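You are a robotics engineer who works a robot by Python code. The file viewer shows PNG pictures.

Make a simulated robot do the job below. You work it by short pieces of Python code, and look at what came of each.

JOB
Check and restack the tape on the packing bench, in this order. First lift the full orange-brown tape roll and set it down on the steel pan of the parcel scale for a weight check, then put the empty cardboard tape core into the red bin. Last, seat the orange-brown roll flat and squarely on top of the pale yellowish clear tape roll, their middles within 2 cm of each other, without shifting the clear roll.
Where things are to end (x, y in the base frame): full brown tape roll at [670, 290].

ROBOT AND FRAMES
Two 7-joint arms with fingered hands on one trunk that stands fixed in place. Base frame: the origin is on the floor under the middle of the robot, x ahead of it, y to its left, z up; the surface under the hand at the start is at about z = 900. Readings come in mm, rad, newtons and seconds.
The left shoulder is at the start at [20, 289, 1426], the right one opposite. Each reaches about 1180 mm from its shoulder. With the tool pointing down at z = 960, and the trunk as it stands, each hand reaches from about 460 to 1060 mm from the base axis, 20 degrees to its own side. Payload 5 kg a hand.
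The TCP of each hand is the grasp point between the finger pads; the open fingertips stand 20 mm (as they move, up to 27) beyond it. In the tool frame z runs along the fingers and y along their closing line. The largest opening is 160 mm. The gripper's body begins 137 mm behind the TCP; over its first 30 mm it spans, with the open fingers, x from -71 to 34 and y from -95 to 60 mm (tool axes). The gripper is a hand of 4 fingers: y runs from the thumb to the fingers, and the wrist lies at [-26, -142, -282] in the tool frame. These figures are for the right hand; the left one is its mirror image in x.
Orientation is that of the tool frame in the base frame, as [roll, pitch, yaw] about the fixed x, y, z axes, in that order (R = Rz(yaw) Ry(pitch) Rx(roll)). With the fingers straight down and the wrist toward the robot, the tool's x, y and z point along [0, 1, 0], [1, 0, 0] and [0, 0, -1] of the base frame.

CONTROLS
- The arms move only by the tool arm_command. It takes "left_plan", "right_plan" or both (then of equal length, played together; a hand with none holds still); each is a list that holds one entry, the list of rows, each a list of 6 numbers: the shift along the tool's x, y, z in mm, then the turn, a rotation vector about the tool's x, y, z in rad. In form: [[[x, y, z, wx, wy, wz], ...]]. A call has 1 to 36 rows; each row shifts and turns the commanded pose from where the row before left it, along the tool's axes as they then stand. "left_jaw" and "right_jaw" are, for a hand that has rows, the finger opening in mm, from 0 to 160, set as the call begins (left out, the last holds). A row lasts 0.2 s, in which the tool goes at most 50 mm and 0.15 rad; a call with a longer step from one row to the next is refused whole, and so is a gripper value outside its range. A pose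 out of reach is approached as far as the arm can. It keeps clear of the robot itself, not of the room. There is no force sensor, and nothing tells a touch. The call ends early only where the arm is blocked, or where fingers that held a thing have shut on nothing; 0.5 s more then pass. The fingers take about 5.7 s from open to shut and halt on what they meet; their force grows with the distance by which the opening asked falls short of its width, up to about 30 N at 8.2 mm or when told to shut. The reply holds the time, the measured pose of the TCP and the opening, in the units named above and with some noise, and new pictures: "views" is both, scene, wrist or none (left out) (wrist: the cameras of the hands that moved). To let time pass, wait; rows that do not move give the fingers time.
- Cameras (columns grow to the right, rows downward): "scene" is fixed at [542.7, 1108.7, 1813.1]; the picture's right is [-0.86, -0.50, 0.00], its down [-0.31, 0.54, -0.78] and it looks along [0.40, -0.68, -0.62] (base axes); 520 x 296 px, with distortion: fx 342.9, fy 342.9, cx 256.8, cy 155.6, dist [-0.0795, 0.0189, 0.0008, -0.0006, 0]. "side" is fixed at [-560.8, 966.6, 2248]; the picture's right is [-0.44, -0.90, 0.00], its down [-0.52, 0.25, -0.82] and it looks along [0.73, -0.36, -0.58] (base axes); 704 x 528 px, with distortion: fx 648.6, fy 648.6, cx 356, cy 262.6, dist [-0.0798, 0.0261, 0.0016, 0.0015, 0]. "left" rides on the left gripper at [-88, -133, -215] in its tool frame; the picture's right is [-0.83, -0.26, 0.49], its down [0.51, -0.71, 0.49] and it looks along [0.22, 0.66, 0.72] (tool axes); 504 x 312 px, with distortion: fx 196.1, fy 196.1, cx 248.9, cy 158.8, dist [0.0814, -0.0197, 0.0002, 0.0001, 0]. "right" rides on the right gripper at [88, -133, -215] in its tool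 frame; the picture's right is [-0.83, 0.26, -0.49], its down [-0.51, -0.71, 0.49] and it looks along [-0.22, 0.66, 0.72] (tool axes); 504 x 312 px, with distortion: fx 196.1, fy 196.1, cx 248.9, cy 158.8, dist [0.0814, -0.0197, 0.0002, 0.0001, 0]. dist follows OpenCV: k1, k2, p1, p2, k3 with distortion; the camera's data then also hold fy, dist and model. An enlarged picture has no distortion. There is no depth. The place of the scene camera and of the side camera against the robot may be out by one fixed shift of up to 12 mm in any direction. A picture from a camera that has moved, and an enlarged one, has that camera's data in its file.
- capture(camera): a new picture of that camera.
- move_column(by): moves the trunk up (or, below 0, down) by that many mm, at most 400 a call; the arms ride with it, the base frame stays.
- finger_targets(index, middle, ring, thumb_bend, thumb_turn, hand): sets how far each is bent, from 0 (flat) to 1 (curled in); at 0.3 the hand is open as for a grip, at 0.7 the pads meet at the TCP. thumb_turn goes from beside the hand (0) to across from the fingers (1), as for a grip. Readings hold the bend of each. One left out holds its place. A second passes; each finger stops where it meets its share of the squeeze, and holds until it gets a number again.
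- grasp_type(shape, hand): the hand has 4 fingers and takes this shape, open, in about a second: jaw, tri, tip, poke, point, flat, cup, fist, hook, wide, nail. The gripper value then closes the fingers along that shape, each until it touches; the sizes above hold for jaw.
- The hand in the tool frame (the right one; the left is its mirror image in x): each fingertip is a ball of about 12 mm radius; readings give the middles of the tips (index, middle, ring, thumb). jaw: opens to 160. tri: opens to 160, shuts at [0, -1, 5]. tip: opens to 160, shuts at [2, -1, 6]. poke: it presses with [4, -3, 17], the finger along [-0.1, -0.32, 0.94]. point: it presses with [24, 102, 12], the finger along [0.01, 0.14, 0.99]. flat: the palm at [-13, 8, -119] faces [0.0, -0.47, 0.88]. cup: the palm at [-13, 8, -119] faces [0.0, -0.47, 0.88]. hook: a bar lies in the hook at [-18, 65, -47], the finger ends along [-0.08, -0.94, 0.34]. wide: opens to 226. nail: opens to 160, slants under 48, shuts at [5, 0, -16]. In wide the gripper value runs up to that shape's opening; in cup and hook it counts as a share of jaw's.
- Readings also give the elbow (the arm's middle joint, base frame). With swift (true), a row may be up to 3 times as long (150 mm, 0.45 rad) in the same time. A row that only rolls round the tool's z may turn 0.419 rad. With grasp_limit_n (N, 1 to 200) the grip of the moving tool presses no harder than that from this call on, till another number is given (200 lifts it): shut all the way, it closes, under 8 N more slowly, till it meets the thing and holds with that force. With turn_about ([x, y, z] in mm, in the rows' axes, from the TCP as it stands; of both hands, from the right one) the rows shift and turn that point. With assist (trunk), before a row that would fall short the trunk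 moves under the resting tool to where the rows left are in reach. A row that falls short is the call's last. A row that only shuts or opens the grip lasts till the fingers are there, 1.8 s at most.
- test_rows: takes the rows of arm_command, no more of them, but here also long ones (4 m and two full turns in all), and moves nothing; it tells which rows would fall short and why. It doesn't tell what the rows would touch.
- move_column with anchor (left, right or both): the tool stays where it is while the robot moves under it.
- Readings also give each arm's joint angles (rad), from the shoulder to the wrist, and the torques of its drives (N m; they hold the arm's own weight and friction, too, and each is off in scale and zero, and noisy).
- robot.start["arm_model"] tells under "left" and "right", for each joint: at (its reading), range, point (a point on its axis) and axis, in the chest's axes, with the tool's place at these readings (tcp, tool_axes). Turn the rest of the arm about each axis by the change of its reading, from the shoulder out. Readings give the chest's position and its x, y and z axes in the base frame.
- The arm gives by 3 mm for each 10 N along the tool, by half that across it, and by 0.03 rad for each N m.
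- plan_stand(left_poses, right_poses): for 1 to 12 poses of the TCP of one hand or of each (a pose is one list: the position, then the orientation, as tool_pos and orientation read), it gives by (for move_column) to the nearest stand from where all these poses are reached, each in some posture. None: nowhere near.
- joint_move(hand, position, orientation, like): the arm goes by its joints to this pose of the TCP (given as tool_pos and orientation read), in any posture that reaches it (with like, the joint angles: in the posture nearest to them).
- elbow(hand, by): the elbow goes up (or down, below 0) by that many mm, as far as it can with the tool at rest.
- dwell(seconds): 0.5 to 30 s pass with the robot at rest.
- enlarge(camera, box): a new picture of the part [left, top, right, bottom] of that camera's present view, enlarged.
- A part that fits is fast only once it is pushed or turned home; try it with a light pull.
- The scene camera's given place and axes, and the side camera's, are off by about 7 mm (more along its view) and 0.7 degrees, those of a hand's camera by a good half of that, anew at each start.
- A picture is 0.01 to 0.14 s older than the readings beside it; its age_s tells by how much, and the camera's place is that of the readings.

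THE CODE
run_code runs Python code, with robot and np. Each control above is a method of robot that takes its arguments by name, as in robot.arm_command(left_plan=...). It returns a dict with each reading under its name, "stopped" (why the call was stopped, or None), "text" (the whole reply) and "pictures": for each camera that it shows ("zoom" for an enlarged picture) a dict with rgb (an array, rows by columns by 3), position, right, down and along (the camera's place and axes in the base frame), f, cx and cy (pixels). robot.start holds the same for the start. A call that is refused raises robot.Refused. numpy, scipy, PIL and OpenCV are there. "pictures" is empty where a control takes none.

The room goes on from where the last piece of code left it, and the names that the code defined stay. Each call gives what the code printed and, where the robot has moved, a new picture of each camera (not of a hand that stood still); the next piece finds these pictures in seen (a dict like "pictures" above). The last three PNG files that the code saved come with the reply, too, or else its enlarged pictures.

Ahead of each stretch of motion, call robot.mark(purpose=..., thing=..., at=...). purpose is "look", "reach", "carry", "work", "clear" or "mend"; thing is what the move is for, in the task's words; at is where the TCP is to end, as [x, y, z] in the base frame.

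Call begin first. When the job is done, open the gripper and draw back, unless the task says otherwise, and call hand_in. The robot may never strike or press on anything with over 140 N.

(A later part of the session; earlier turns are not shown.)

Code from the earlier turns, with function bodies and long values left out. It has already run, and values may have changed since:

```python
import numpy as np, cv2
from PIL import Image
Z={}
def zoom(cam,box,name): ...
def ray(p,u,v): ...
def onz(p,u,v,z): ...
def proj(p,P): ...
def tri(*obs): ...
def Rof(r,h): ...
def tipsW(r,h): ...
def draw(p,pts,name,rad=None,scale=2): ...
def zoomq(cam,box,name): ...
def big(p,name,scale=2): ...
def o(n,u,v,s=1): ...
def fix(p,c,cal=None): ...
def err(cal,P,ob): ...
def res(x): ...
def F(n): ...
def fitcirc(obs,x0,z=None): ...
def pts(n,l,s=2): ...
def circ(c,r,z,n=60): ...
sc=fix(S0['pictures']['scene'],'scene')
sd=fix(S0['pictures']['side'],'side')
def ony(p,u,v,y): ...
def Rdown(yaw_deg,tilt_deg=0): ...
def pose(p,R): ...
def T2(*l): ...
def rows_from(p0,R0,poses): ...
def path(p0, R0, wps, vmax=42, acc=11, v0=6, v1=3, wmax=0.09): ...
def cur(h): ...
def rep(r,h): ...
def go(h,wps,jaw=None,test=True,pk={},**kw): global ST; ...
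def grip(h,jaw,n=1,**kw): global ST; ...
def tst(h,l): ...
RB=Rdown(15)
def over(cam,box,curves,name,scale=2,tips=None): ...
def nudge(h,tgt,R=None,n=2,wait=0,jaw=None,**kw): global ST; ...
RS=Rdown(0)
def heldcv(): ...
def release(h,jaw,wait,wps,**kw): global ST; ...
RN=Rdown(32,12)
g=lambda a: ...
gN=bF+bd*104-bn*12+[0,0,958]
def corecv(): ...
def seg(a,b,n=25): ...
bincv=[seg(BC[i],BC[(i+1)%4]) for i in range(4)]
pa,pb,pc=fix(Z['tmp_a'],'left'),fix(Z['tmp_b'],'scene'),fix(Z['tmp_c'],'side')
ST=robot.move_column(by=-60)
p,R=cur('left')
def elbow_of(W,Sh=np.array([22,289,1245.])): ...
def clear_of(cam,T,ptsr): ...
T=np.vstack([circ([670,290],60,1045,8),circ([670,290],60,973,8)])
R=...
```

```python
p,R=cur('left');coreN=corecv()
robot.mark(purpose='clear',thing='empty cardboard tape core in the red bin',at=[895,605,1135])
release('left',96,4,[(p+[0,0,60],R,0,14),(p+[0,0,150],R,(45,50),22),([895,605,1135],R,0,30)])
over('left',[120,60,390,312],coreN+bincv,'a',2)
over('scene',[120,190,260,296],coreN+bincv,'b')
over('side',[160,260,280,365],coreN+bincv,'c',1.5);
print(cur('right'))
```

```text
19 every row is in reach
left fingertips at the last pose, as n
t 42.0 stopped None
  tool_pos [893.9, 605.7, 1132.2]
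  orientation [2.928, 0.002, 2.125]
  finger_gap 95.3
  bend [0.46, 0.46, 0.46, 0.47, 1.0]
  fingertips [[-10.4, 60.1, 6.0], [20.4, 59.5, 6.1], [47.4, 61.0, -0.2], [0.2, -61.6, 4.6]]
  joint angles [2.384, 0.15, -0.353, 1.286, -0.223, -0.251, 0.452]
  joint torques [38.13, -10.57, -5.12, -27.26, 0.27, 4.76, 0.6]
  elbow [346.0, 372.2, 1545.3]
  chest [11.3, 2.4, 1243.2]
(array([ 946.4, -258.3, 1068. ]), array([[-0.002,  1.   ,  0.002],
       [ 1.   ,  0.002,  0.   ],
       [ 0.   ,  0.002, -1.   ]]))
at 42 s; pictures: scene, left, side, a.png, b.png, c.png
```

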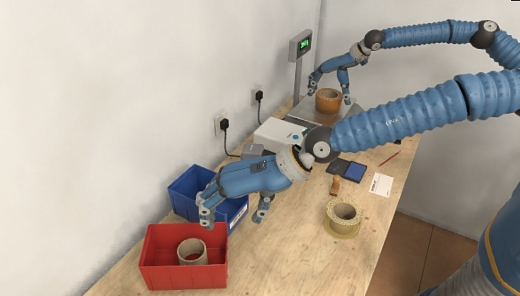

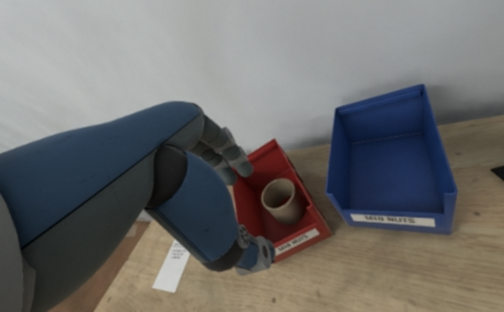

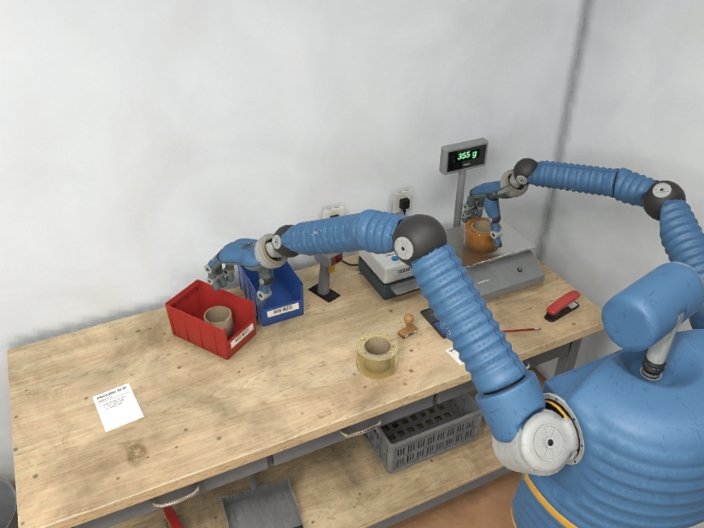

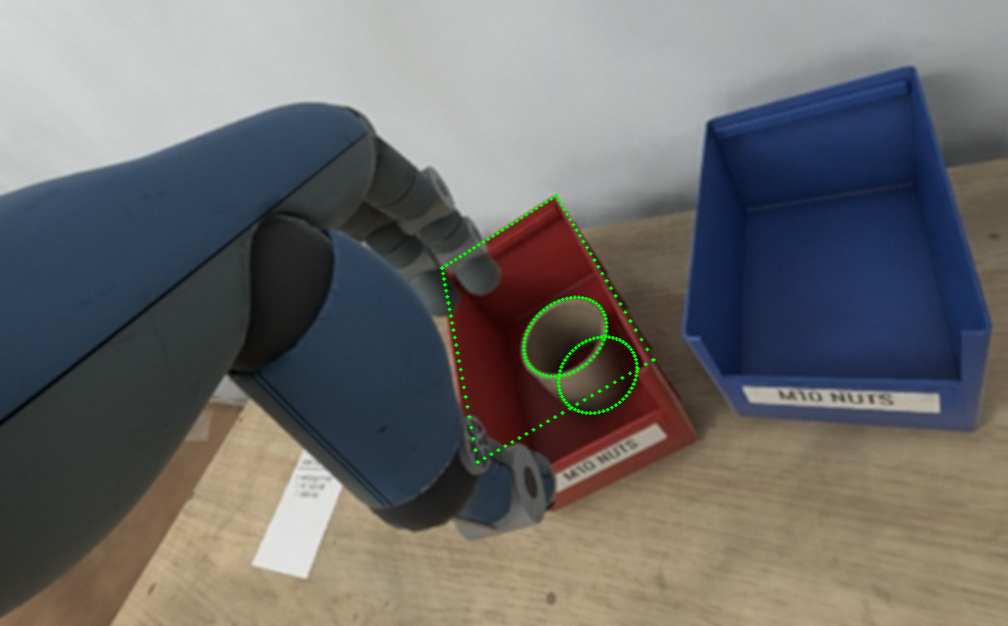

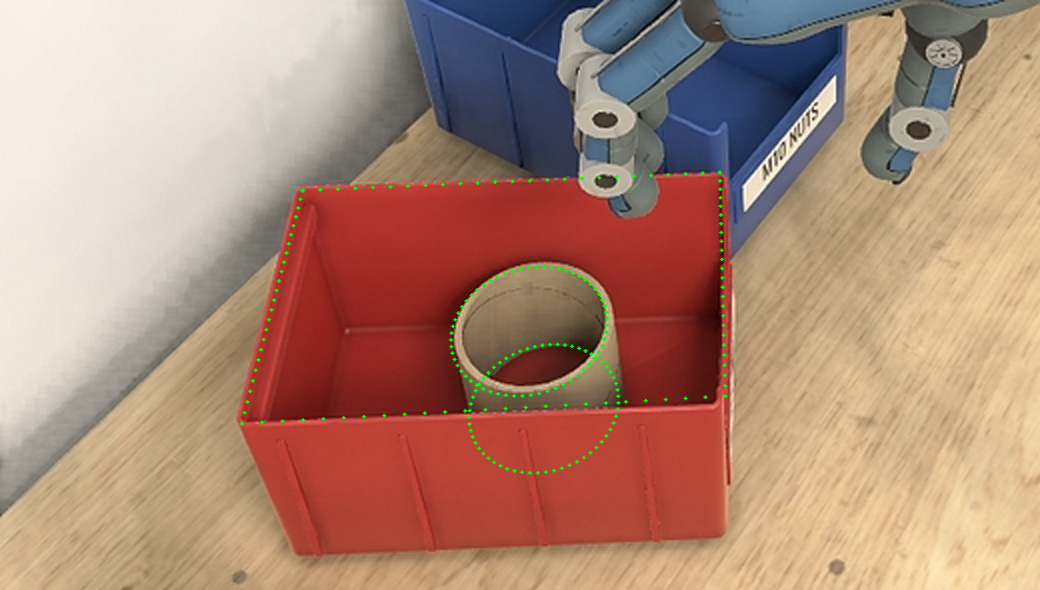

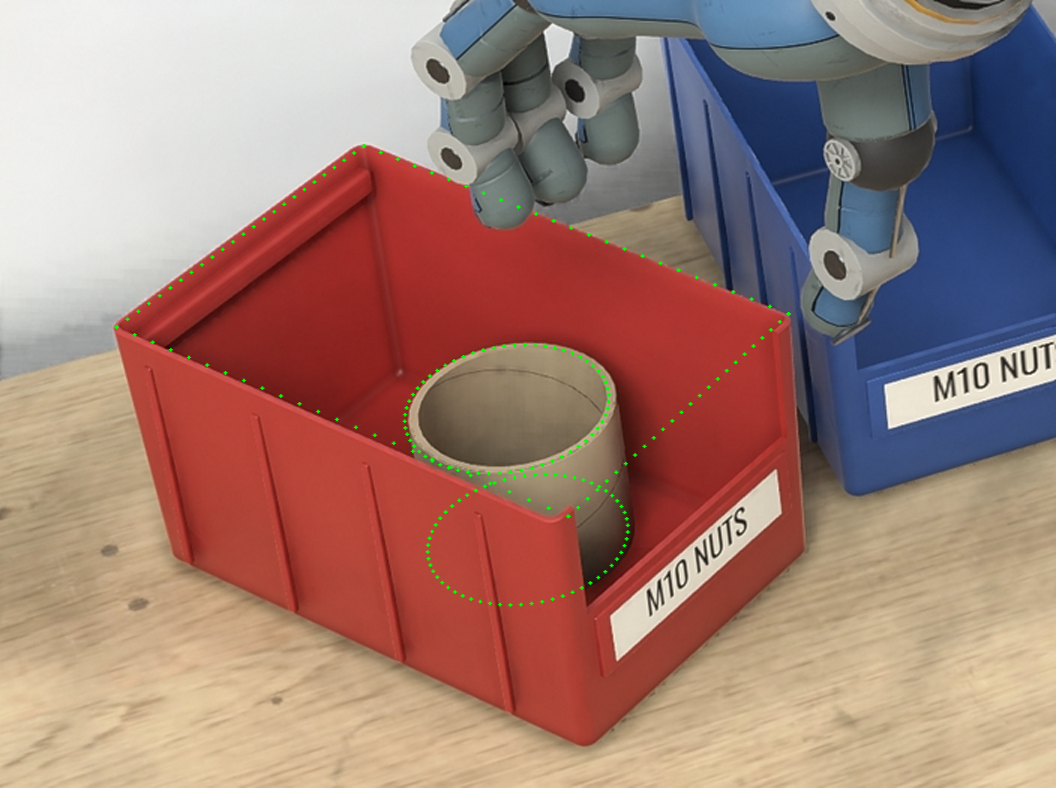

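```python
robot.mark(purpose='reach',thing='full orange-brown tape roll on the parcel scale',at=[946.7,-258.3,1064])
nudge('right',[946.7,-258.3,1064],RS,n=2,wait=7,jaw=106,grasp_limit_n=200)
gS_meas,RS_meas=cur('right')
cvS=[circ([947.5,-260.7],60,1076.5),circ([947.5,-260.7],60,1004.5)]
over('right',[130,100,350,312],cvS,'a')
over('scene',[285,70,375,130],cvS,'b')
over('side',[420,130,560,280],cvS,'c',1.5);
```

```text
t 43.9 stopped None
  tool_pos [946.3, -256.5, 1064.6]
  orientation [3.14, 0.0, 1.573]
  finger_gap 115.7
  bend [0.42, 0.42, 0.44, 0.41, 0.99]
  fingertips [[10.5, 69.0, 6.0], [-18.6, 68.9, 5.7], [-48.0, 63.4, 0.5], [-0.2, -71.1, 5.1]]
  joint angles [2.019, 0.403, 0.895, 1.054, 1.805, 0.82, -2.517]
  joint torques [59.51, -7.77, 19.08, -13.29, -0.81, -2.45, 1.0]
  elbow [411.3, -440.0, 1408.3]
  chest [11.3, 2.5, 1243.3]
at 44 s; pictures: scene, right, side, a.png, b.png, c.png
```

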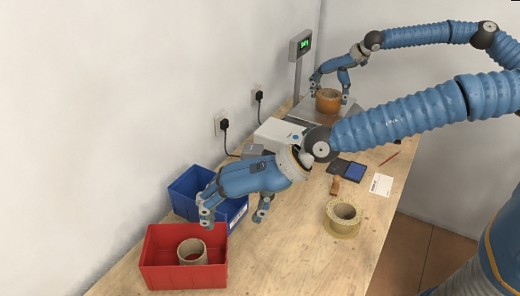

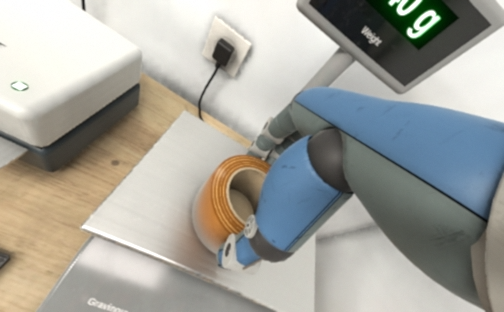

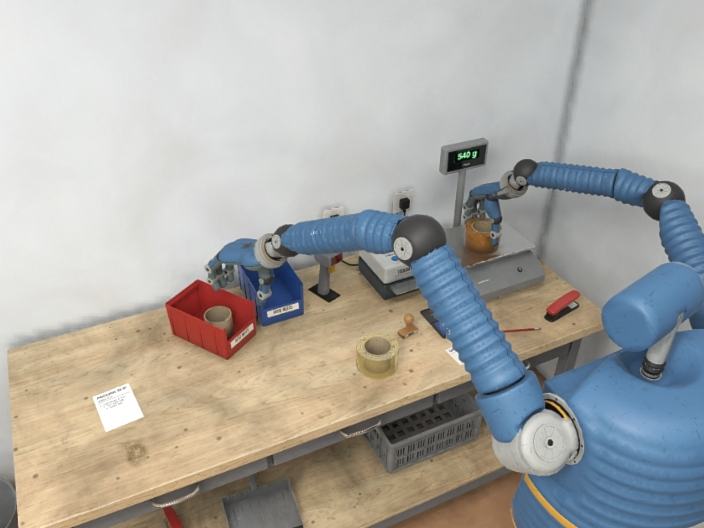

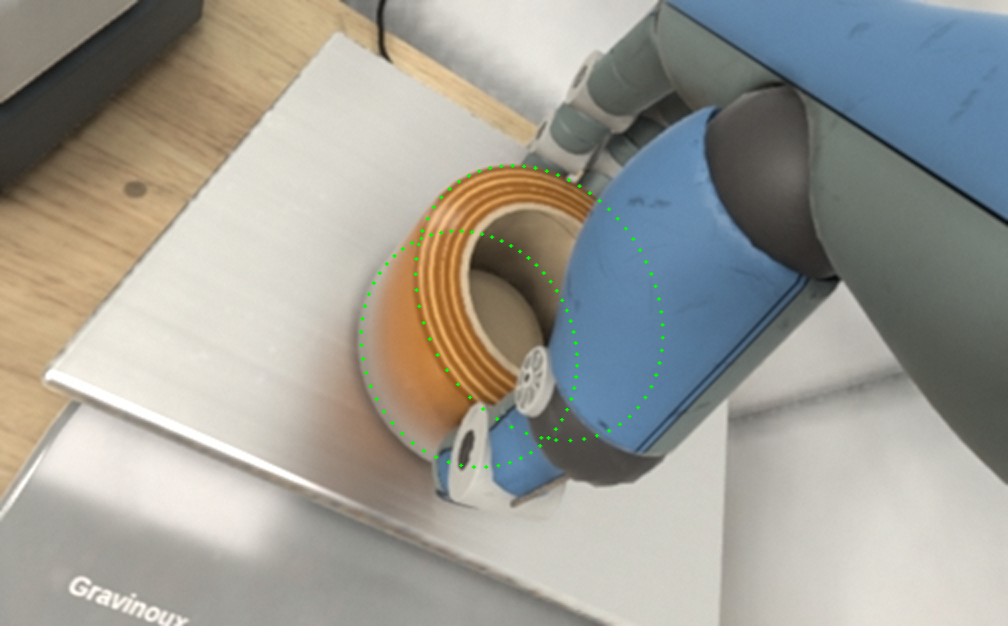

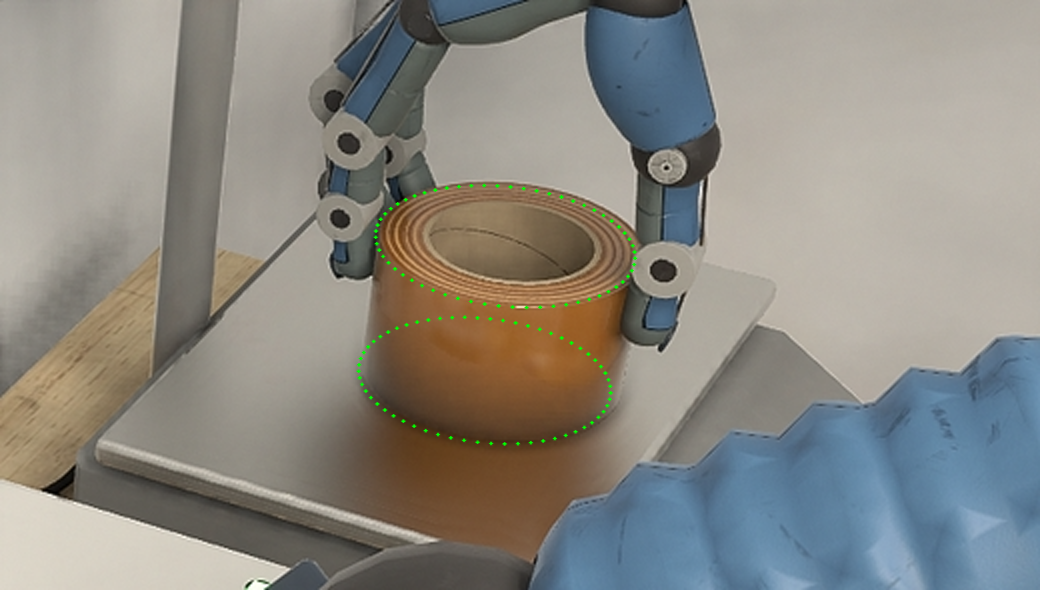

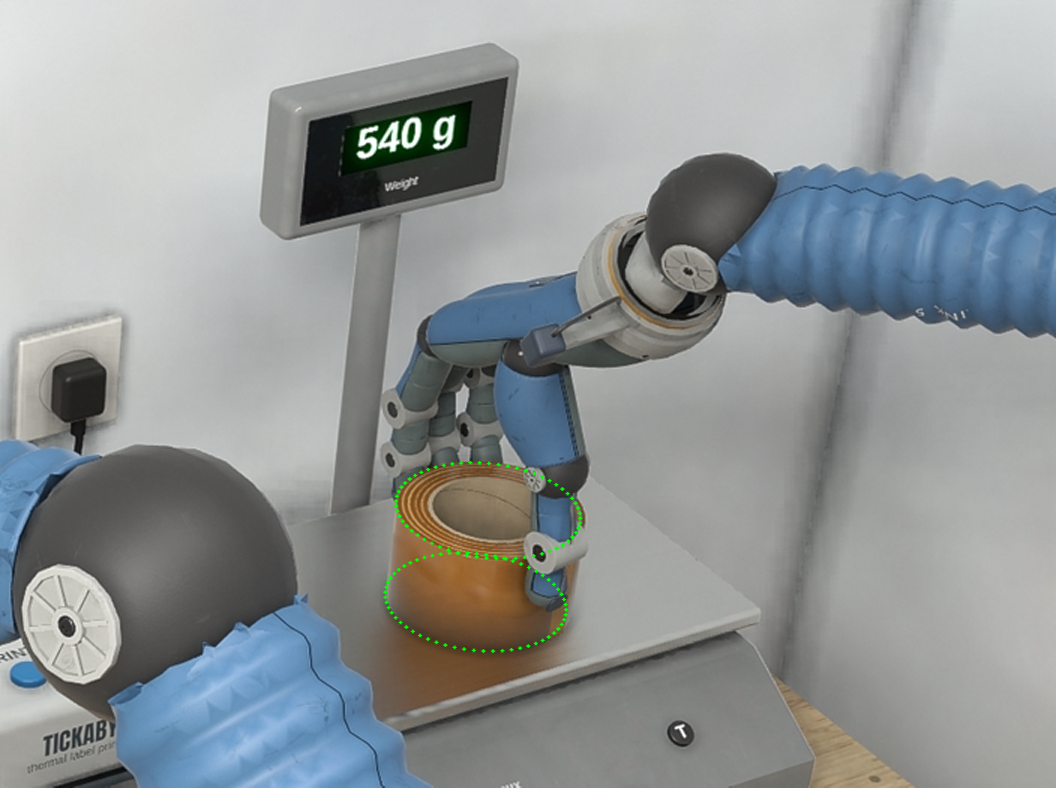

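```python
cl=(np.array([947.3,-260.2,1004.5])-gS_meas)@RS_meas
gF=np.array([670,290,973])-RB@cl;print(cl,gF)
robot.mark(purpose='carry',thing='full orange-brown tape roll onto the clear tape roll',at=[float(a) for a in gF])
go('right',[(gS_meas+[-3,3,75],RS,(50,70),25),([750,60,1138],Rdown(9),90,38),(gF+[0,0,78],RB,(70,38),34),(gF+[0,0,25],RB,0,16)],pk=dict(acc=9))
def heldcv():
    p,R=cur('right')
    return [p+((circ([947.3,-260.2],60,z)-gS_meas)@RS_meas)@R.T for z in (1076.5,1004.5)]
print('bottom',heldcv()[1].mean(0),np.ptp(heldcv()[1][:,2]))
cc=[circ([670,290],60,973),circ([670,290],60,901)]
over('right',[130,100,350,312],heldcv()+cc,'a')
over('scene',[305,160,400,245],heldcv()+cc,'b')
over('side',[330,280,440,390],heldcv()+cc,'c',1.5);
```

```text
[-3.702  0.896 60.102] [ 668.176  293.344 1033.102]
25 rows
t 49.5 stopped None
  tool_pos [670.7, 294.5, 1057.2]
  orientation [-3.135, -0.005, 1.832]
  finger_gap 115.9
  bend [0.42, 0.42, 0.44, 0.41, 0.99]
  fingertips [[10.5, 69.0, 6.0], [-18.6, 68.9, 5.7], [-48.0, 63.4, 0.5], [-0.2, -71.1, 5.1]]
  joint angles [2.196, -0.284, 1.031, 1.281, 1.74, 0.894, -1.824]
  joint torques [50.24, 16.47, 16.89, -17.42, -2.46, -1.03, 1.02]
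  elbow [370.2, -135.3, 1475.8]
  chest [10.9, 5.4, 1245.1]
bottom [672.061 291.343 997.076] 1.1506807176980374
at 50 s; pictures: scene, right, side, a.png, b.png, c.png
```

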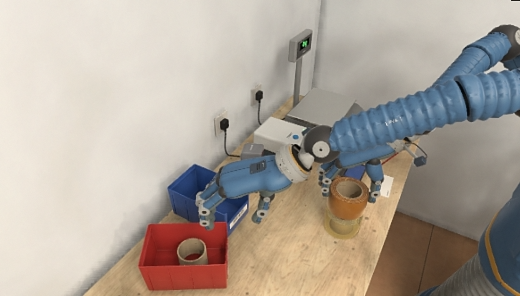

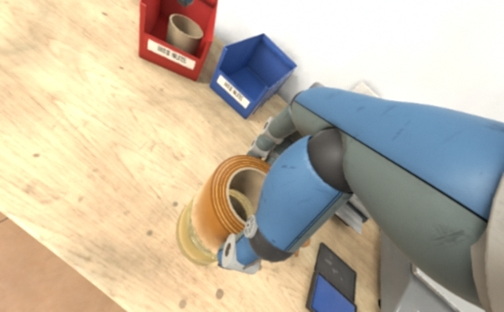

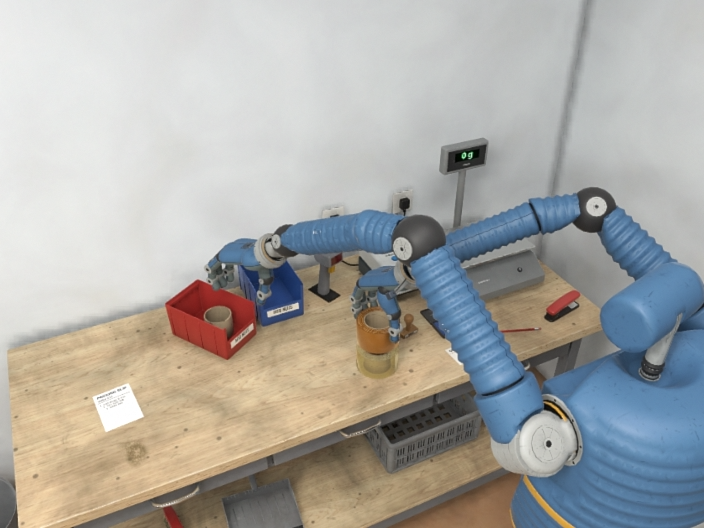

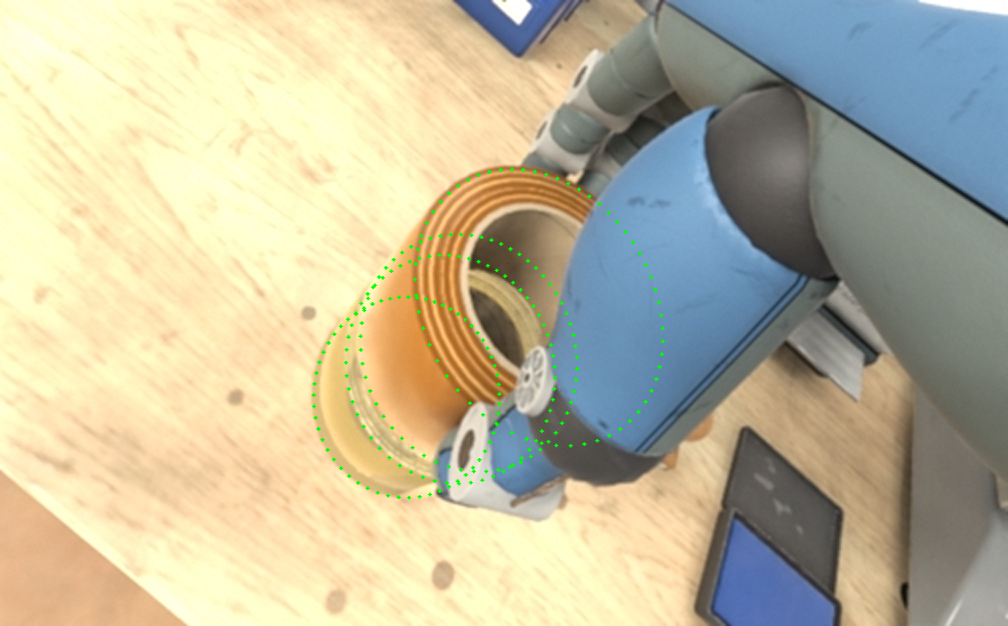

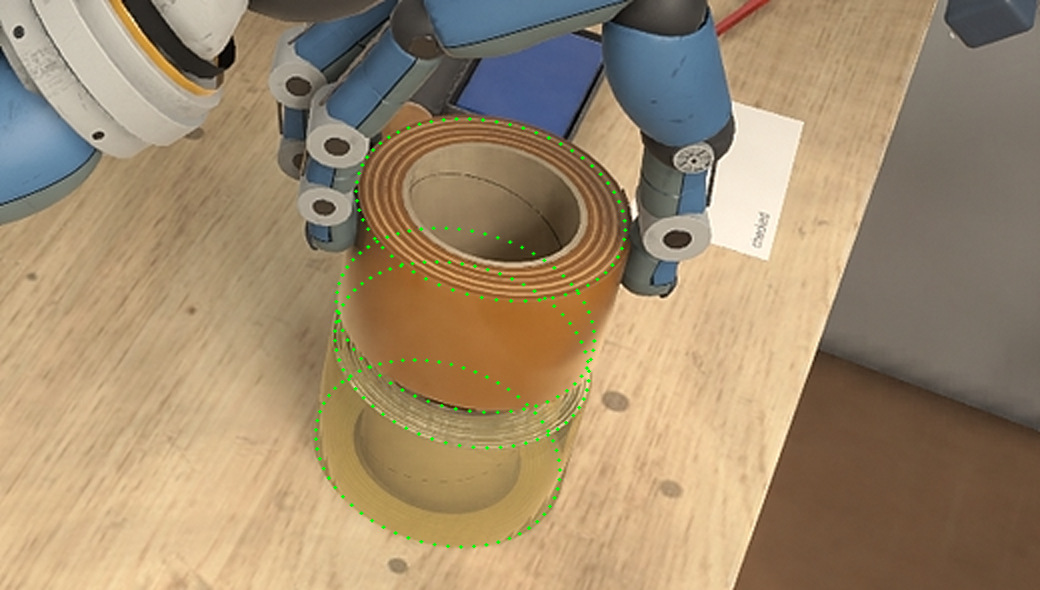

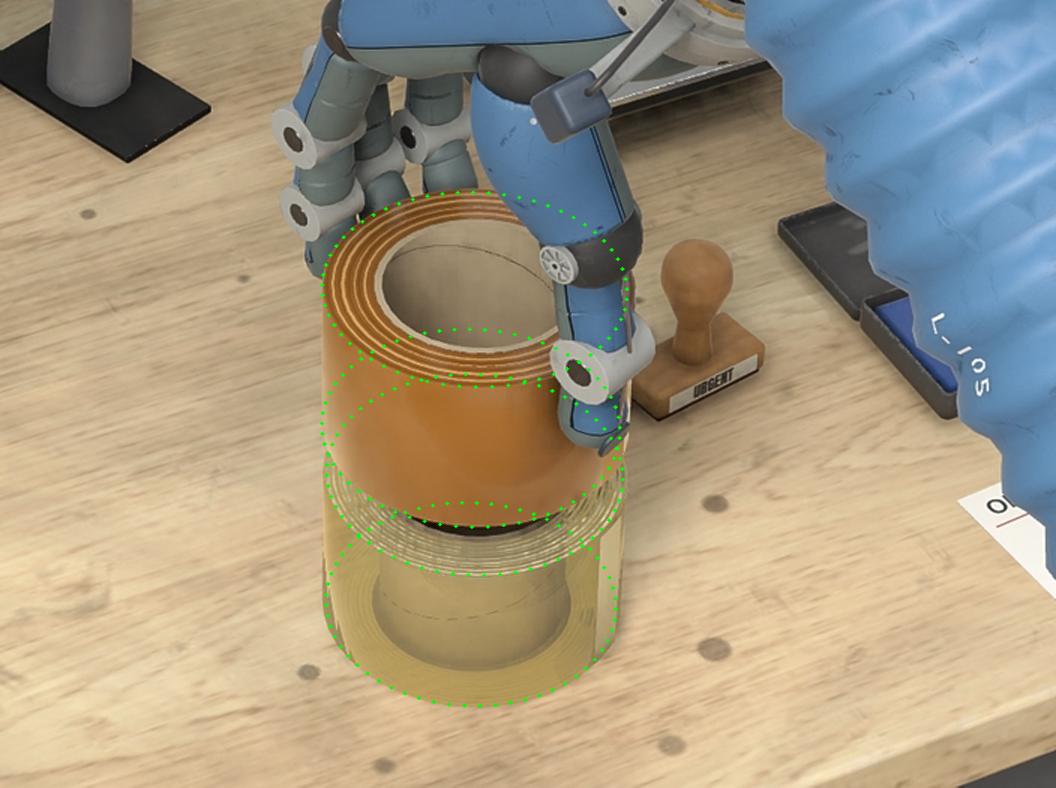

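```python
go('right',[(gF+[0,0,-1.2],RB,0,8)],pk=dict(acc=4,v0=5,v1=1.5))
print('bottom',heldcv()[1].mean(0),np.ptp(heldcv()[1][:,2]))
cc3=[circ([670,290],60,z) for z in (1045,973,901)]
over('right',[130,100,350,312],cc3,'a')
over('scene',[305,160,400,245],cc3,'b')
over('side',[330,280,440,390],cc3,'c',1.5);
```

```text
5 rows
t 51.0 stopped None
  tool_pos [668.3, 293.0, 1031.9]
  orientation [3.141, 0.0, 1.83]
  finger_gap 115.9
  bend [0.42, 0.42, 0.44, 0.41, 0.99]
  fingertips [[10.5, 69.0, 6.0], [-18.6, 68.9, 5.7], [-48.0, 63.4, 0.5], [-0.2, -71.1, 5.1]]
  joint angles [2.152, -0.281, 1.038, 1.309, 1.651, 0.901, -1.761]
  joint torques [49.46, 14.94, 17.87, -16.95, -2.44, -0.48, 1.13]
  elbow [382.4, -134.5, 1463.9]
  chest [10.9, 5.2, 1244.8]
bottom [670.15  289.66  971.799] 0.11999968862971855
at 51 s; pictures: scene, right, side, a.png, b.png, c.png
```

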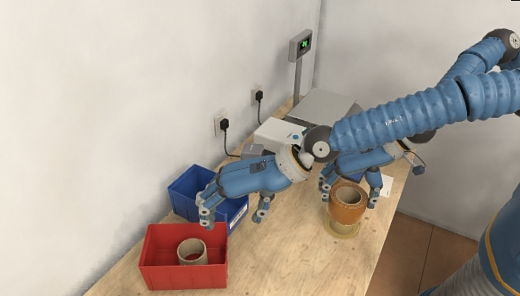

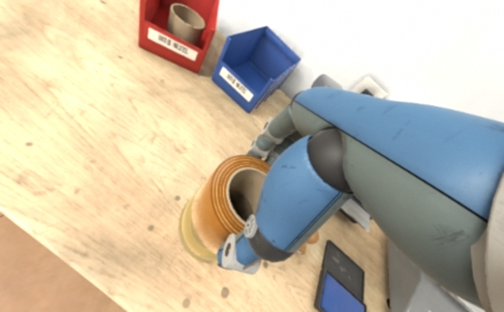

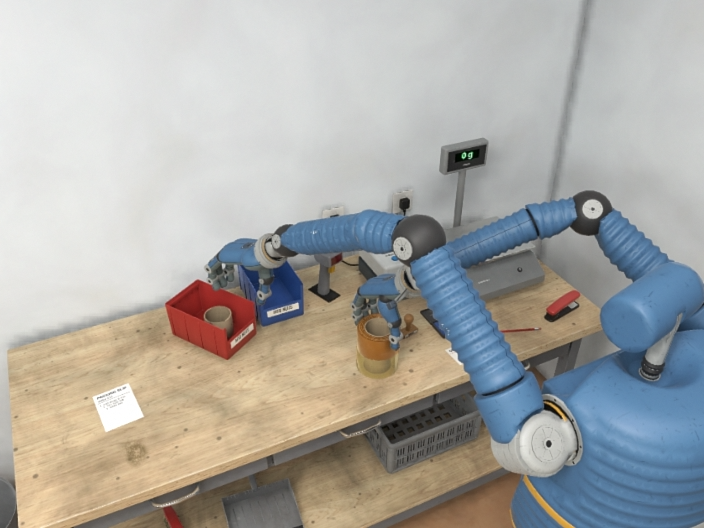

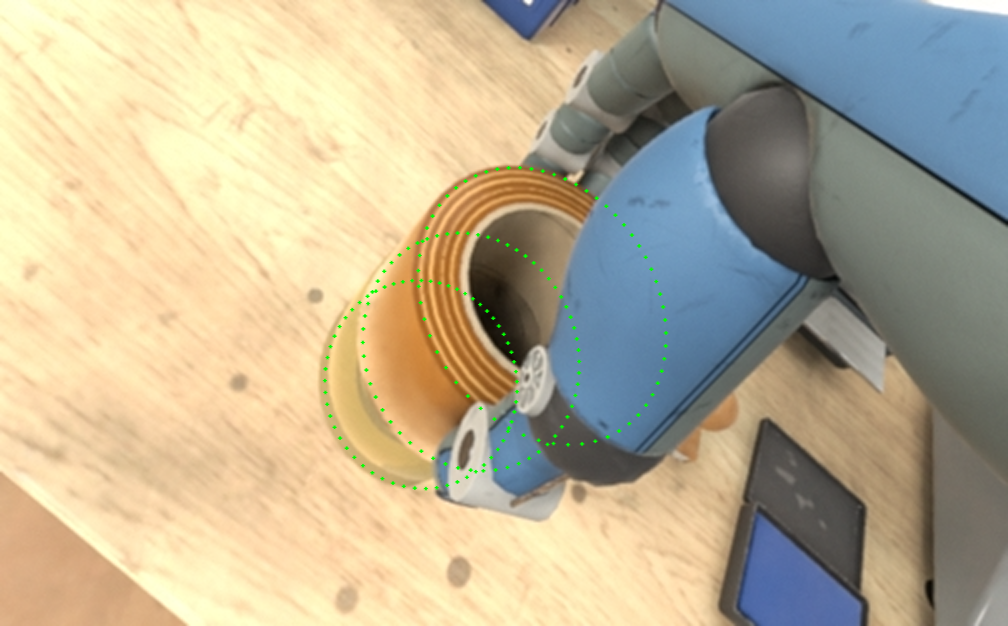

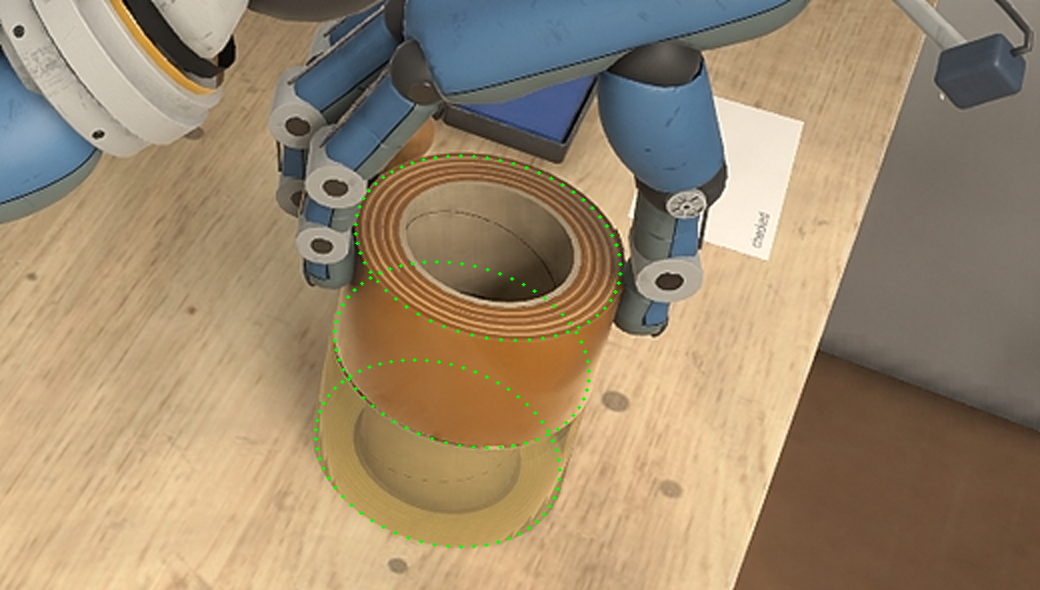

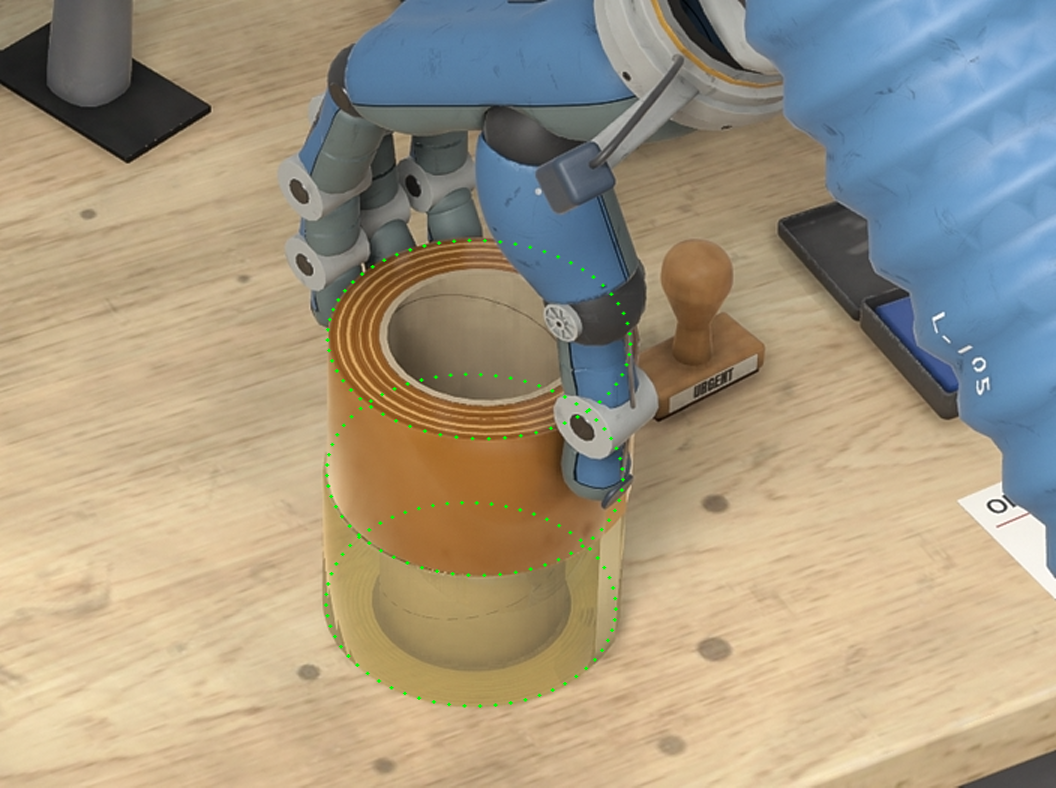

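```python
p,R=cur('right')
robot.mark(purpose='clear',thing='full orange-brown tape roll on the clear tape roll',at=[675,130,1170])
release('right',160,6,[(p+[0,0,115],R,(55,60),20),([675,130,1170],Rdown(10),0,32)])
over('scene',[305,160,400,245],cc3,'b')
over('side',[330,280,440,390],cc3,'c',1.5)
now=zoomq('side',[320,280,440,390],'s11')['rgb'];old=Z['s1']['rgb']
Image.fromarray(cv2.resize(np.stack([g(old),g(now),g(now)],2),None,fx=1.5,fy=1.5)).save('d3.png')
```

```text
19 every row is in reach
right fingertips at the last pose, as 
t 56.5 stopped None
  tool_pos [672.5, 130.5, 1170.2]
  orientation [3.132, -0.001, 1.744]
  finger_gap 157.3
  bend [0.31, 0.3, 0.3, 0.3, 0.97]
  fingertips [[10.0, 92.4, 5.2], [-20.3, 91.9, 5.9], [-47.4, 93.2, 1.9], [-0.5, -92.8, 3.2]]
  joint angles [2.351, 0.07, 1.1, 1.583, 1.719, 1.0, -1.834]
  joint torques [46.85, 7.79, 18.89, -17.06, -2.39, -0.71, 1.16]
  elbow [349.2, -290.6, 1550.3]
  chest [11.5, 3.6, 1245.2]
at 57 s; pictures: scene, right, side, b.png, c.png, d3.png
```

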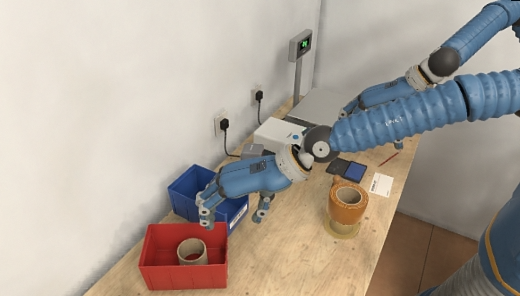

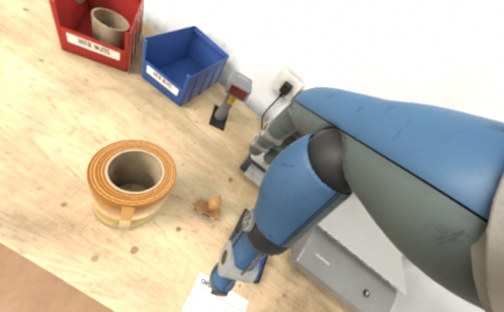

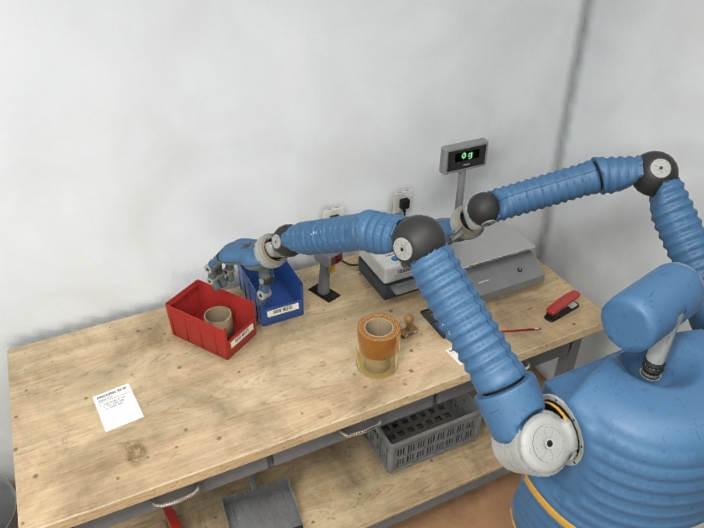

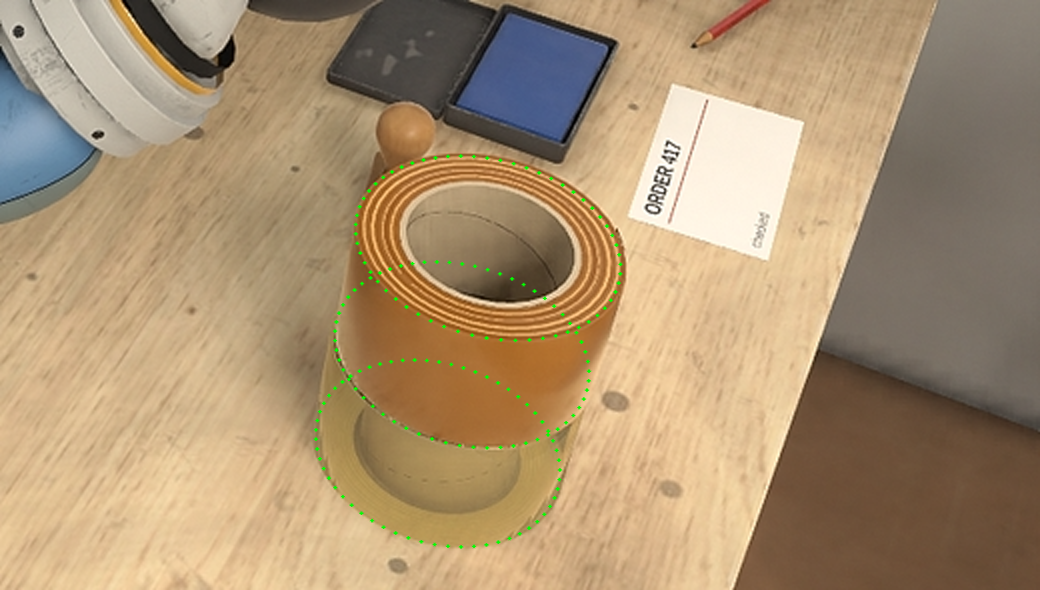

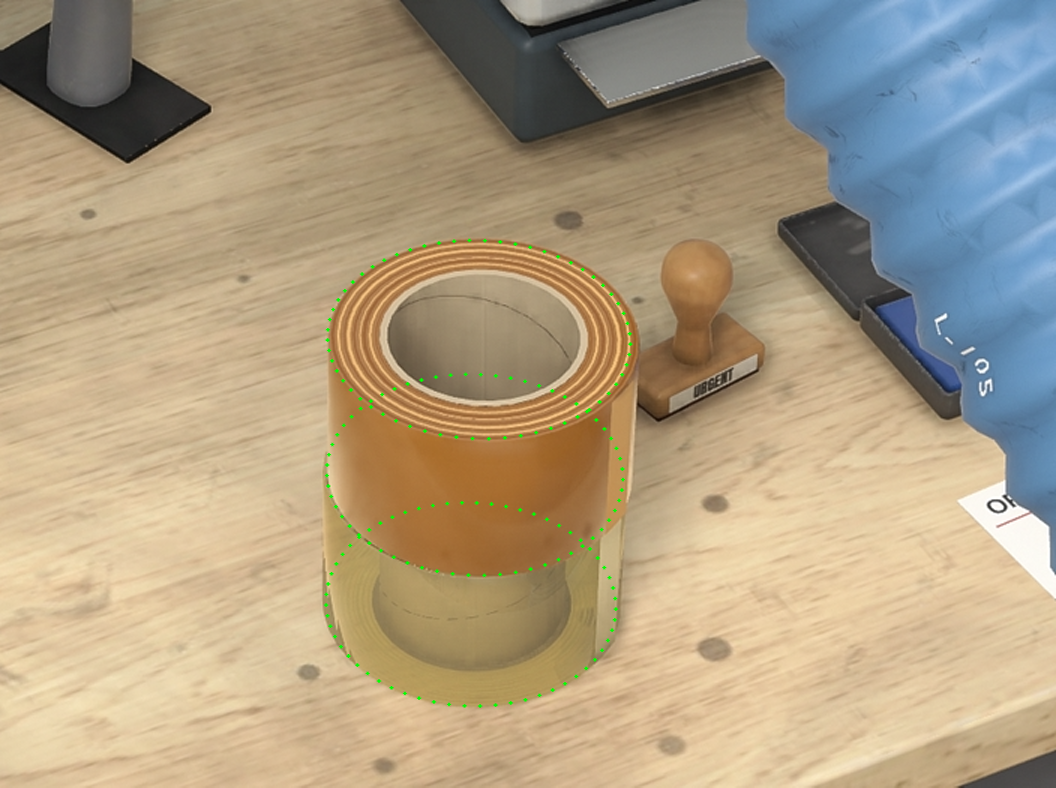

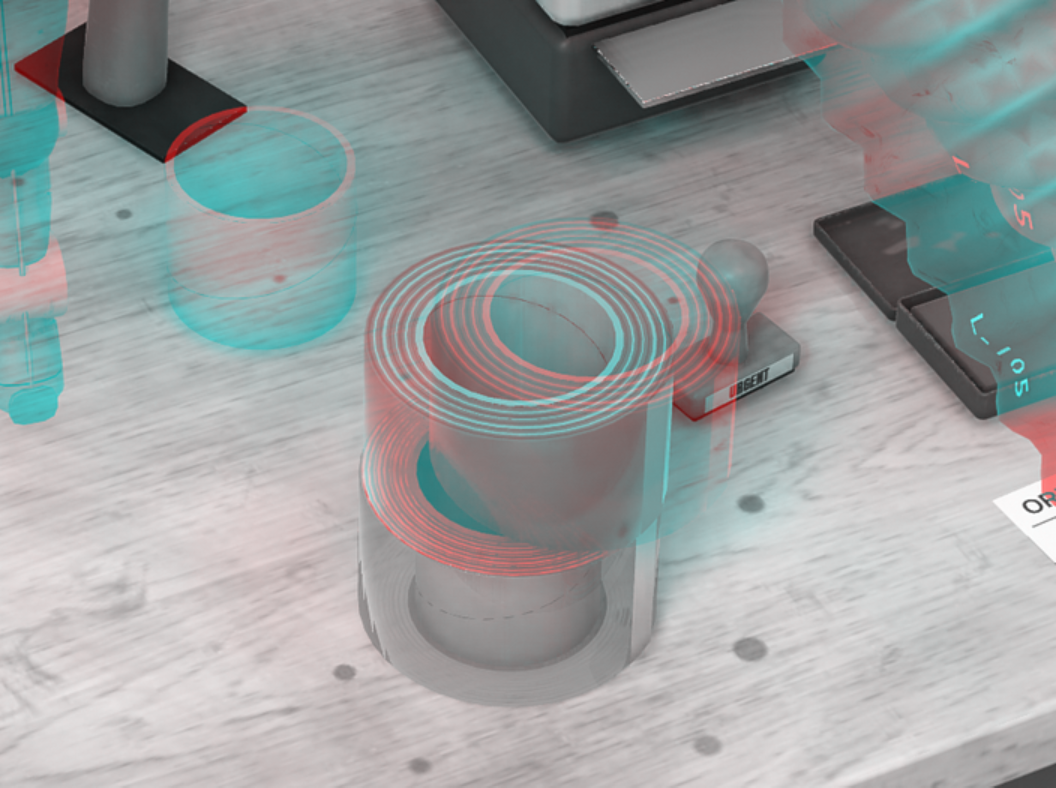

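Request:
hand_in()

```text
Handed in.
```

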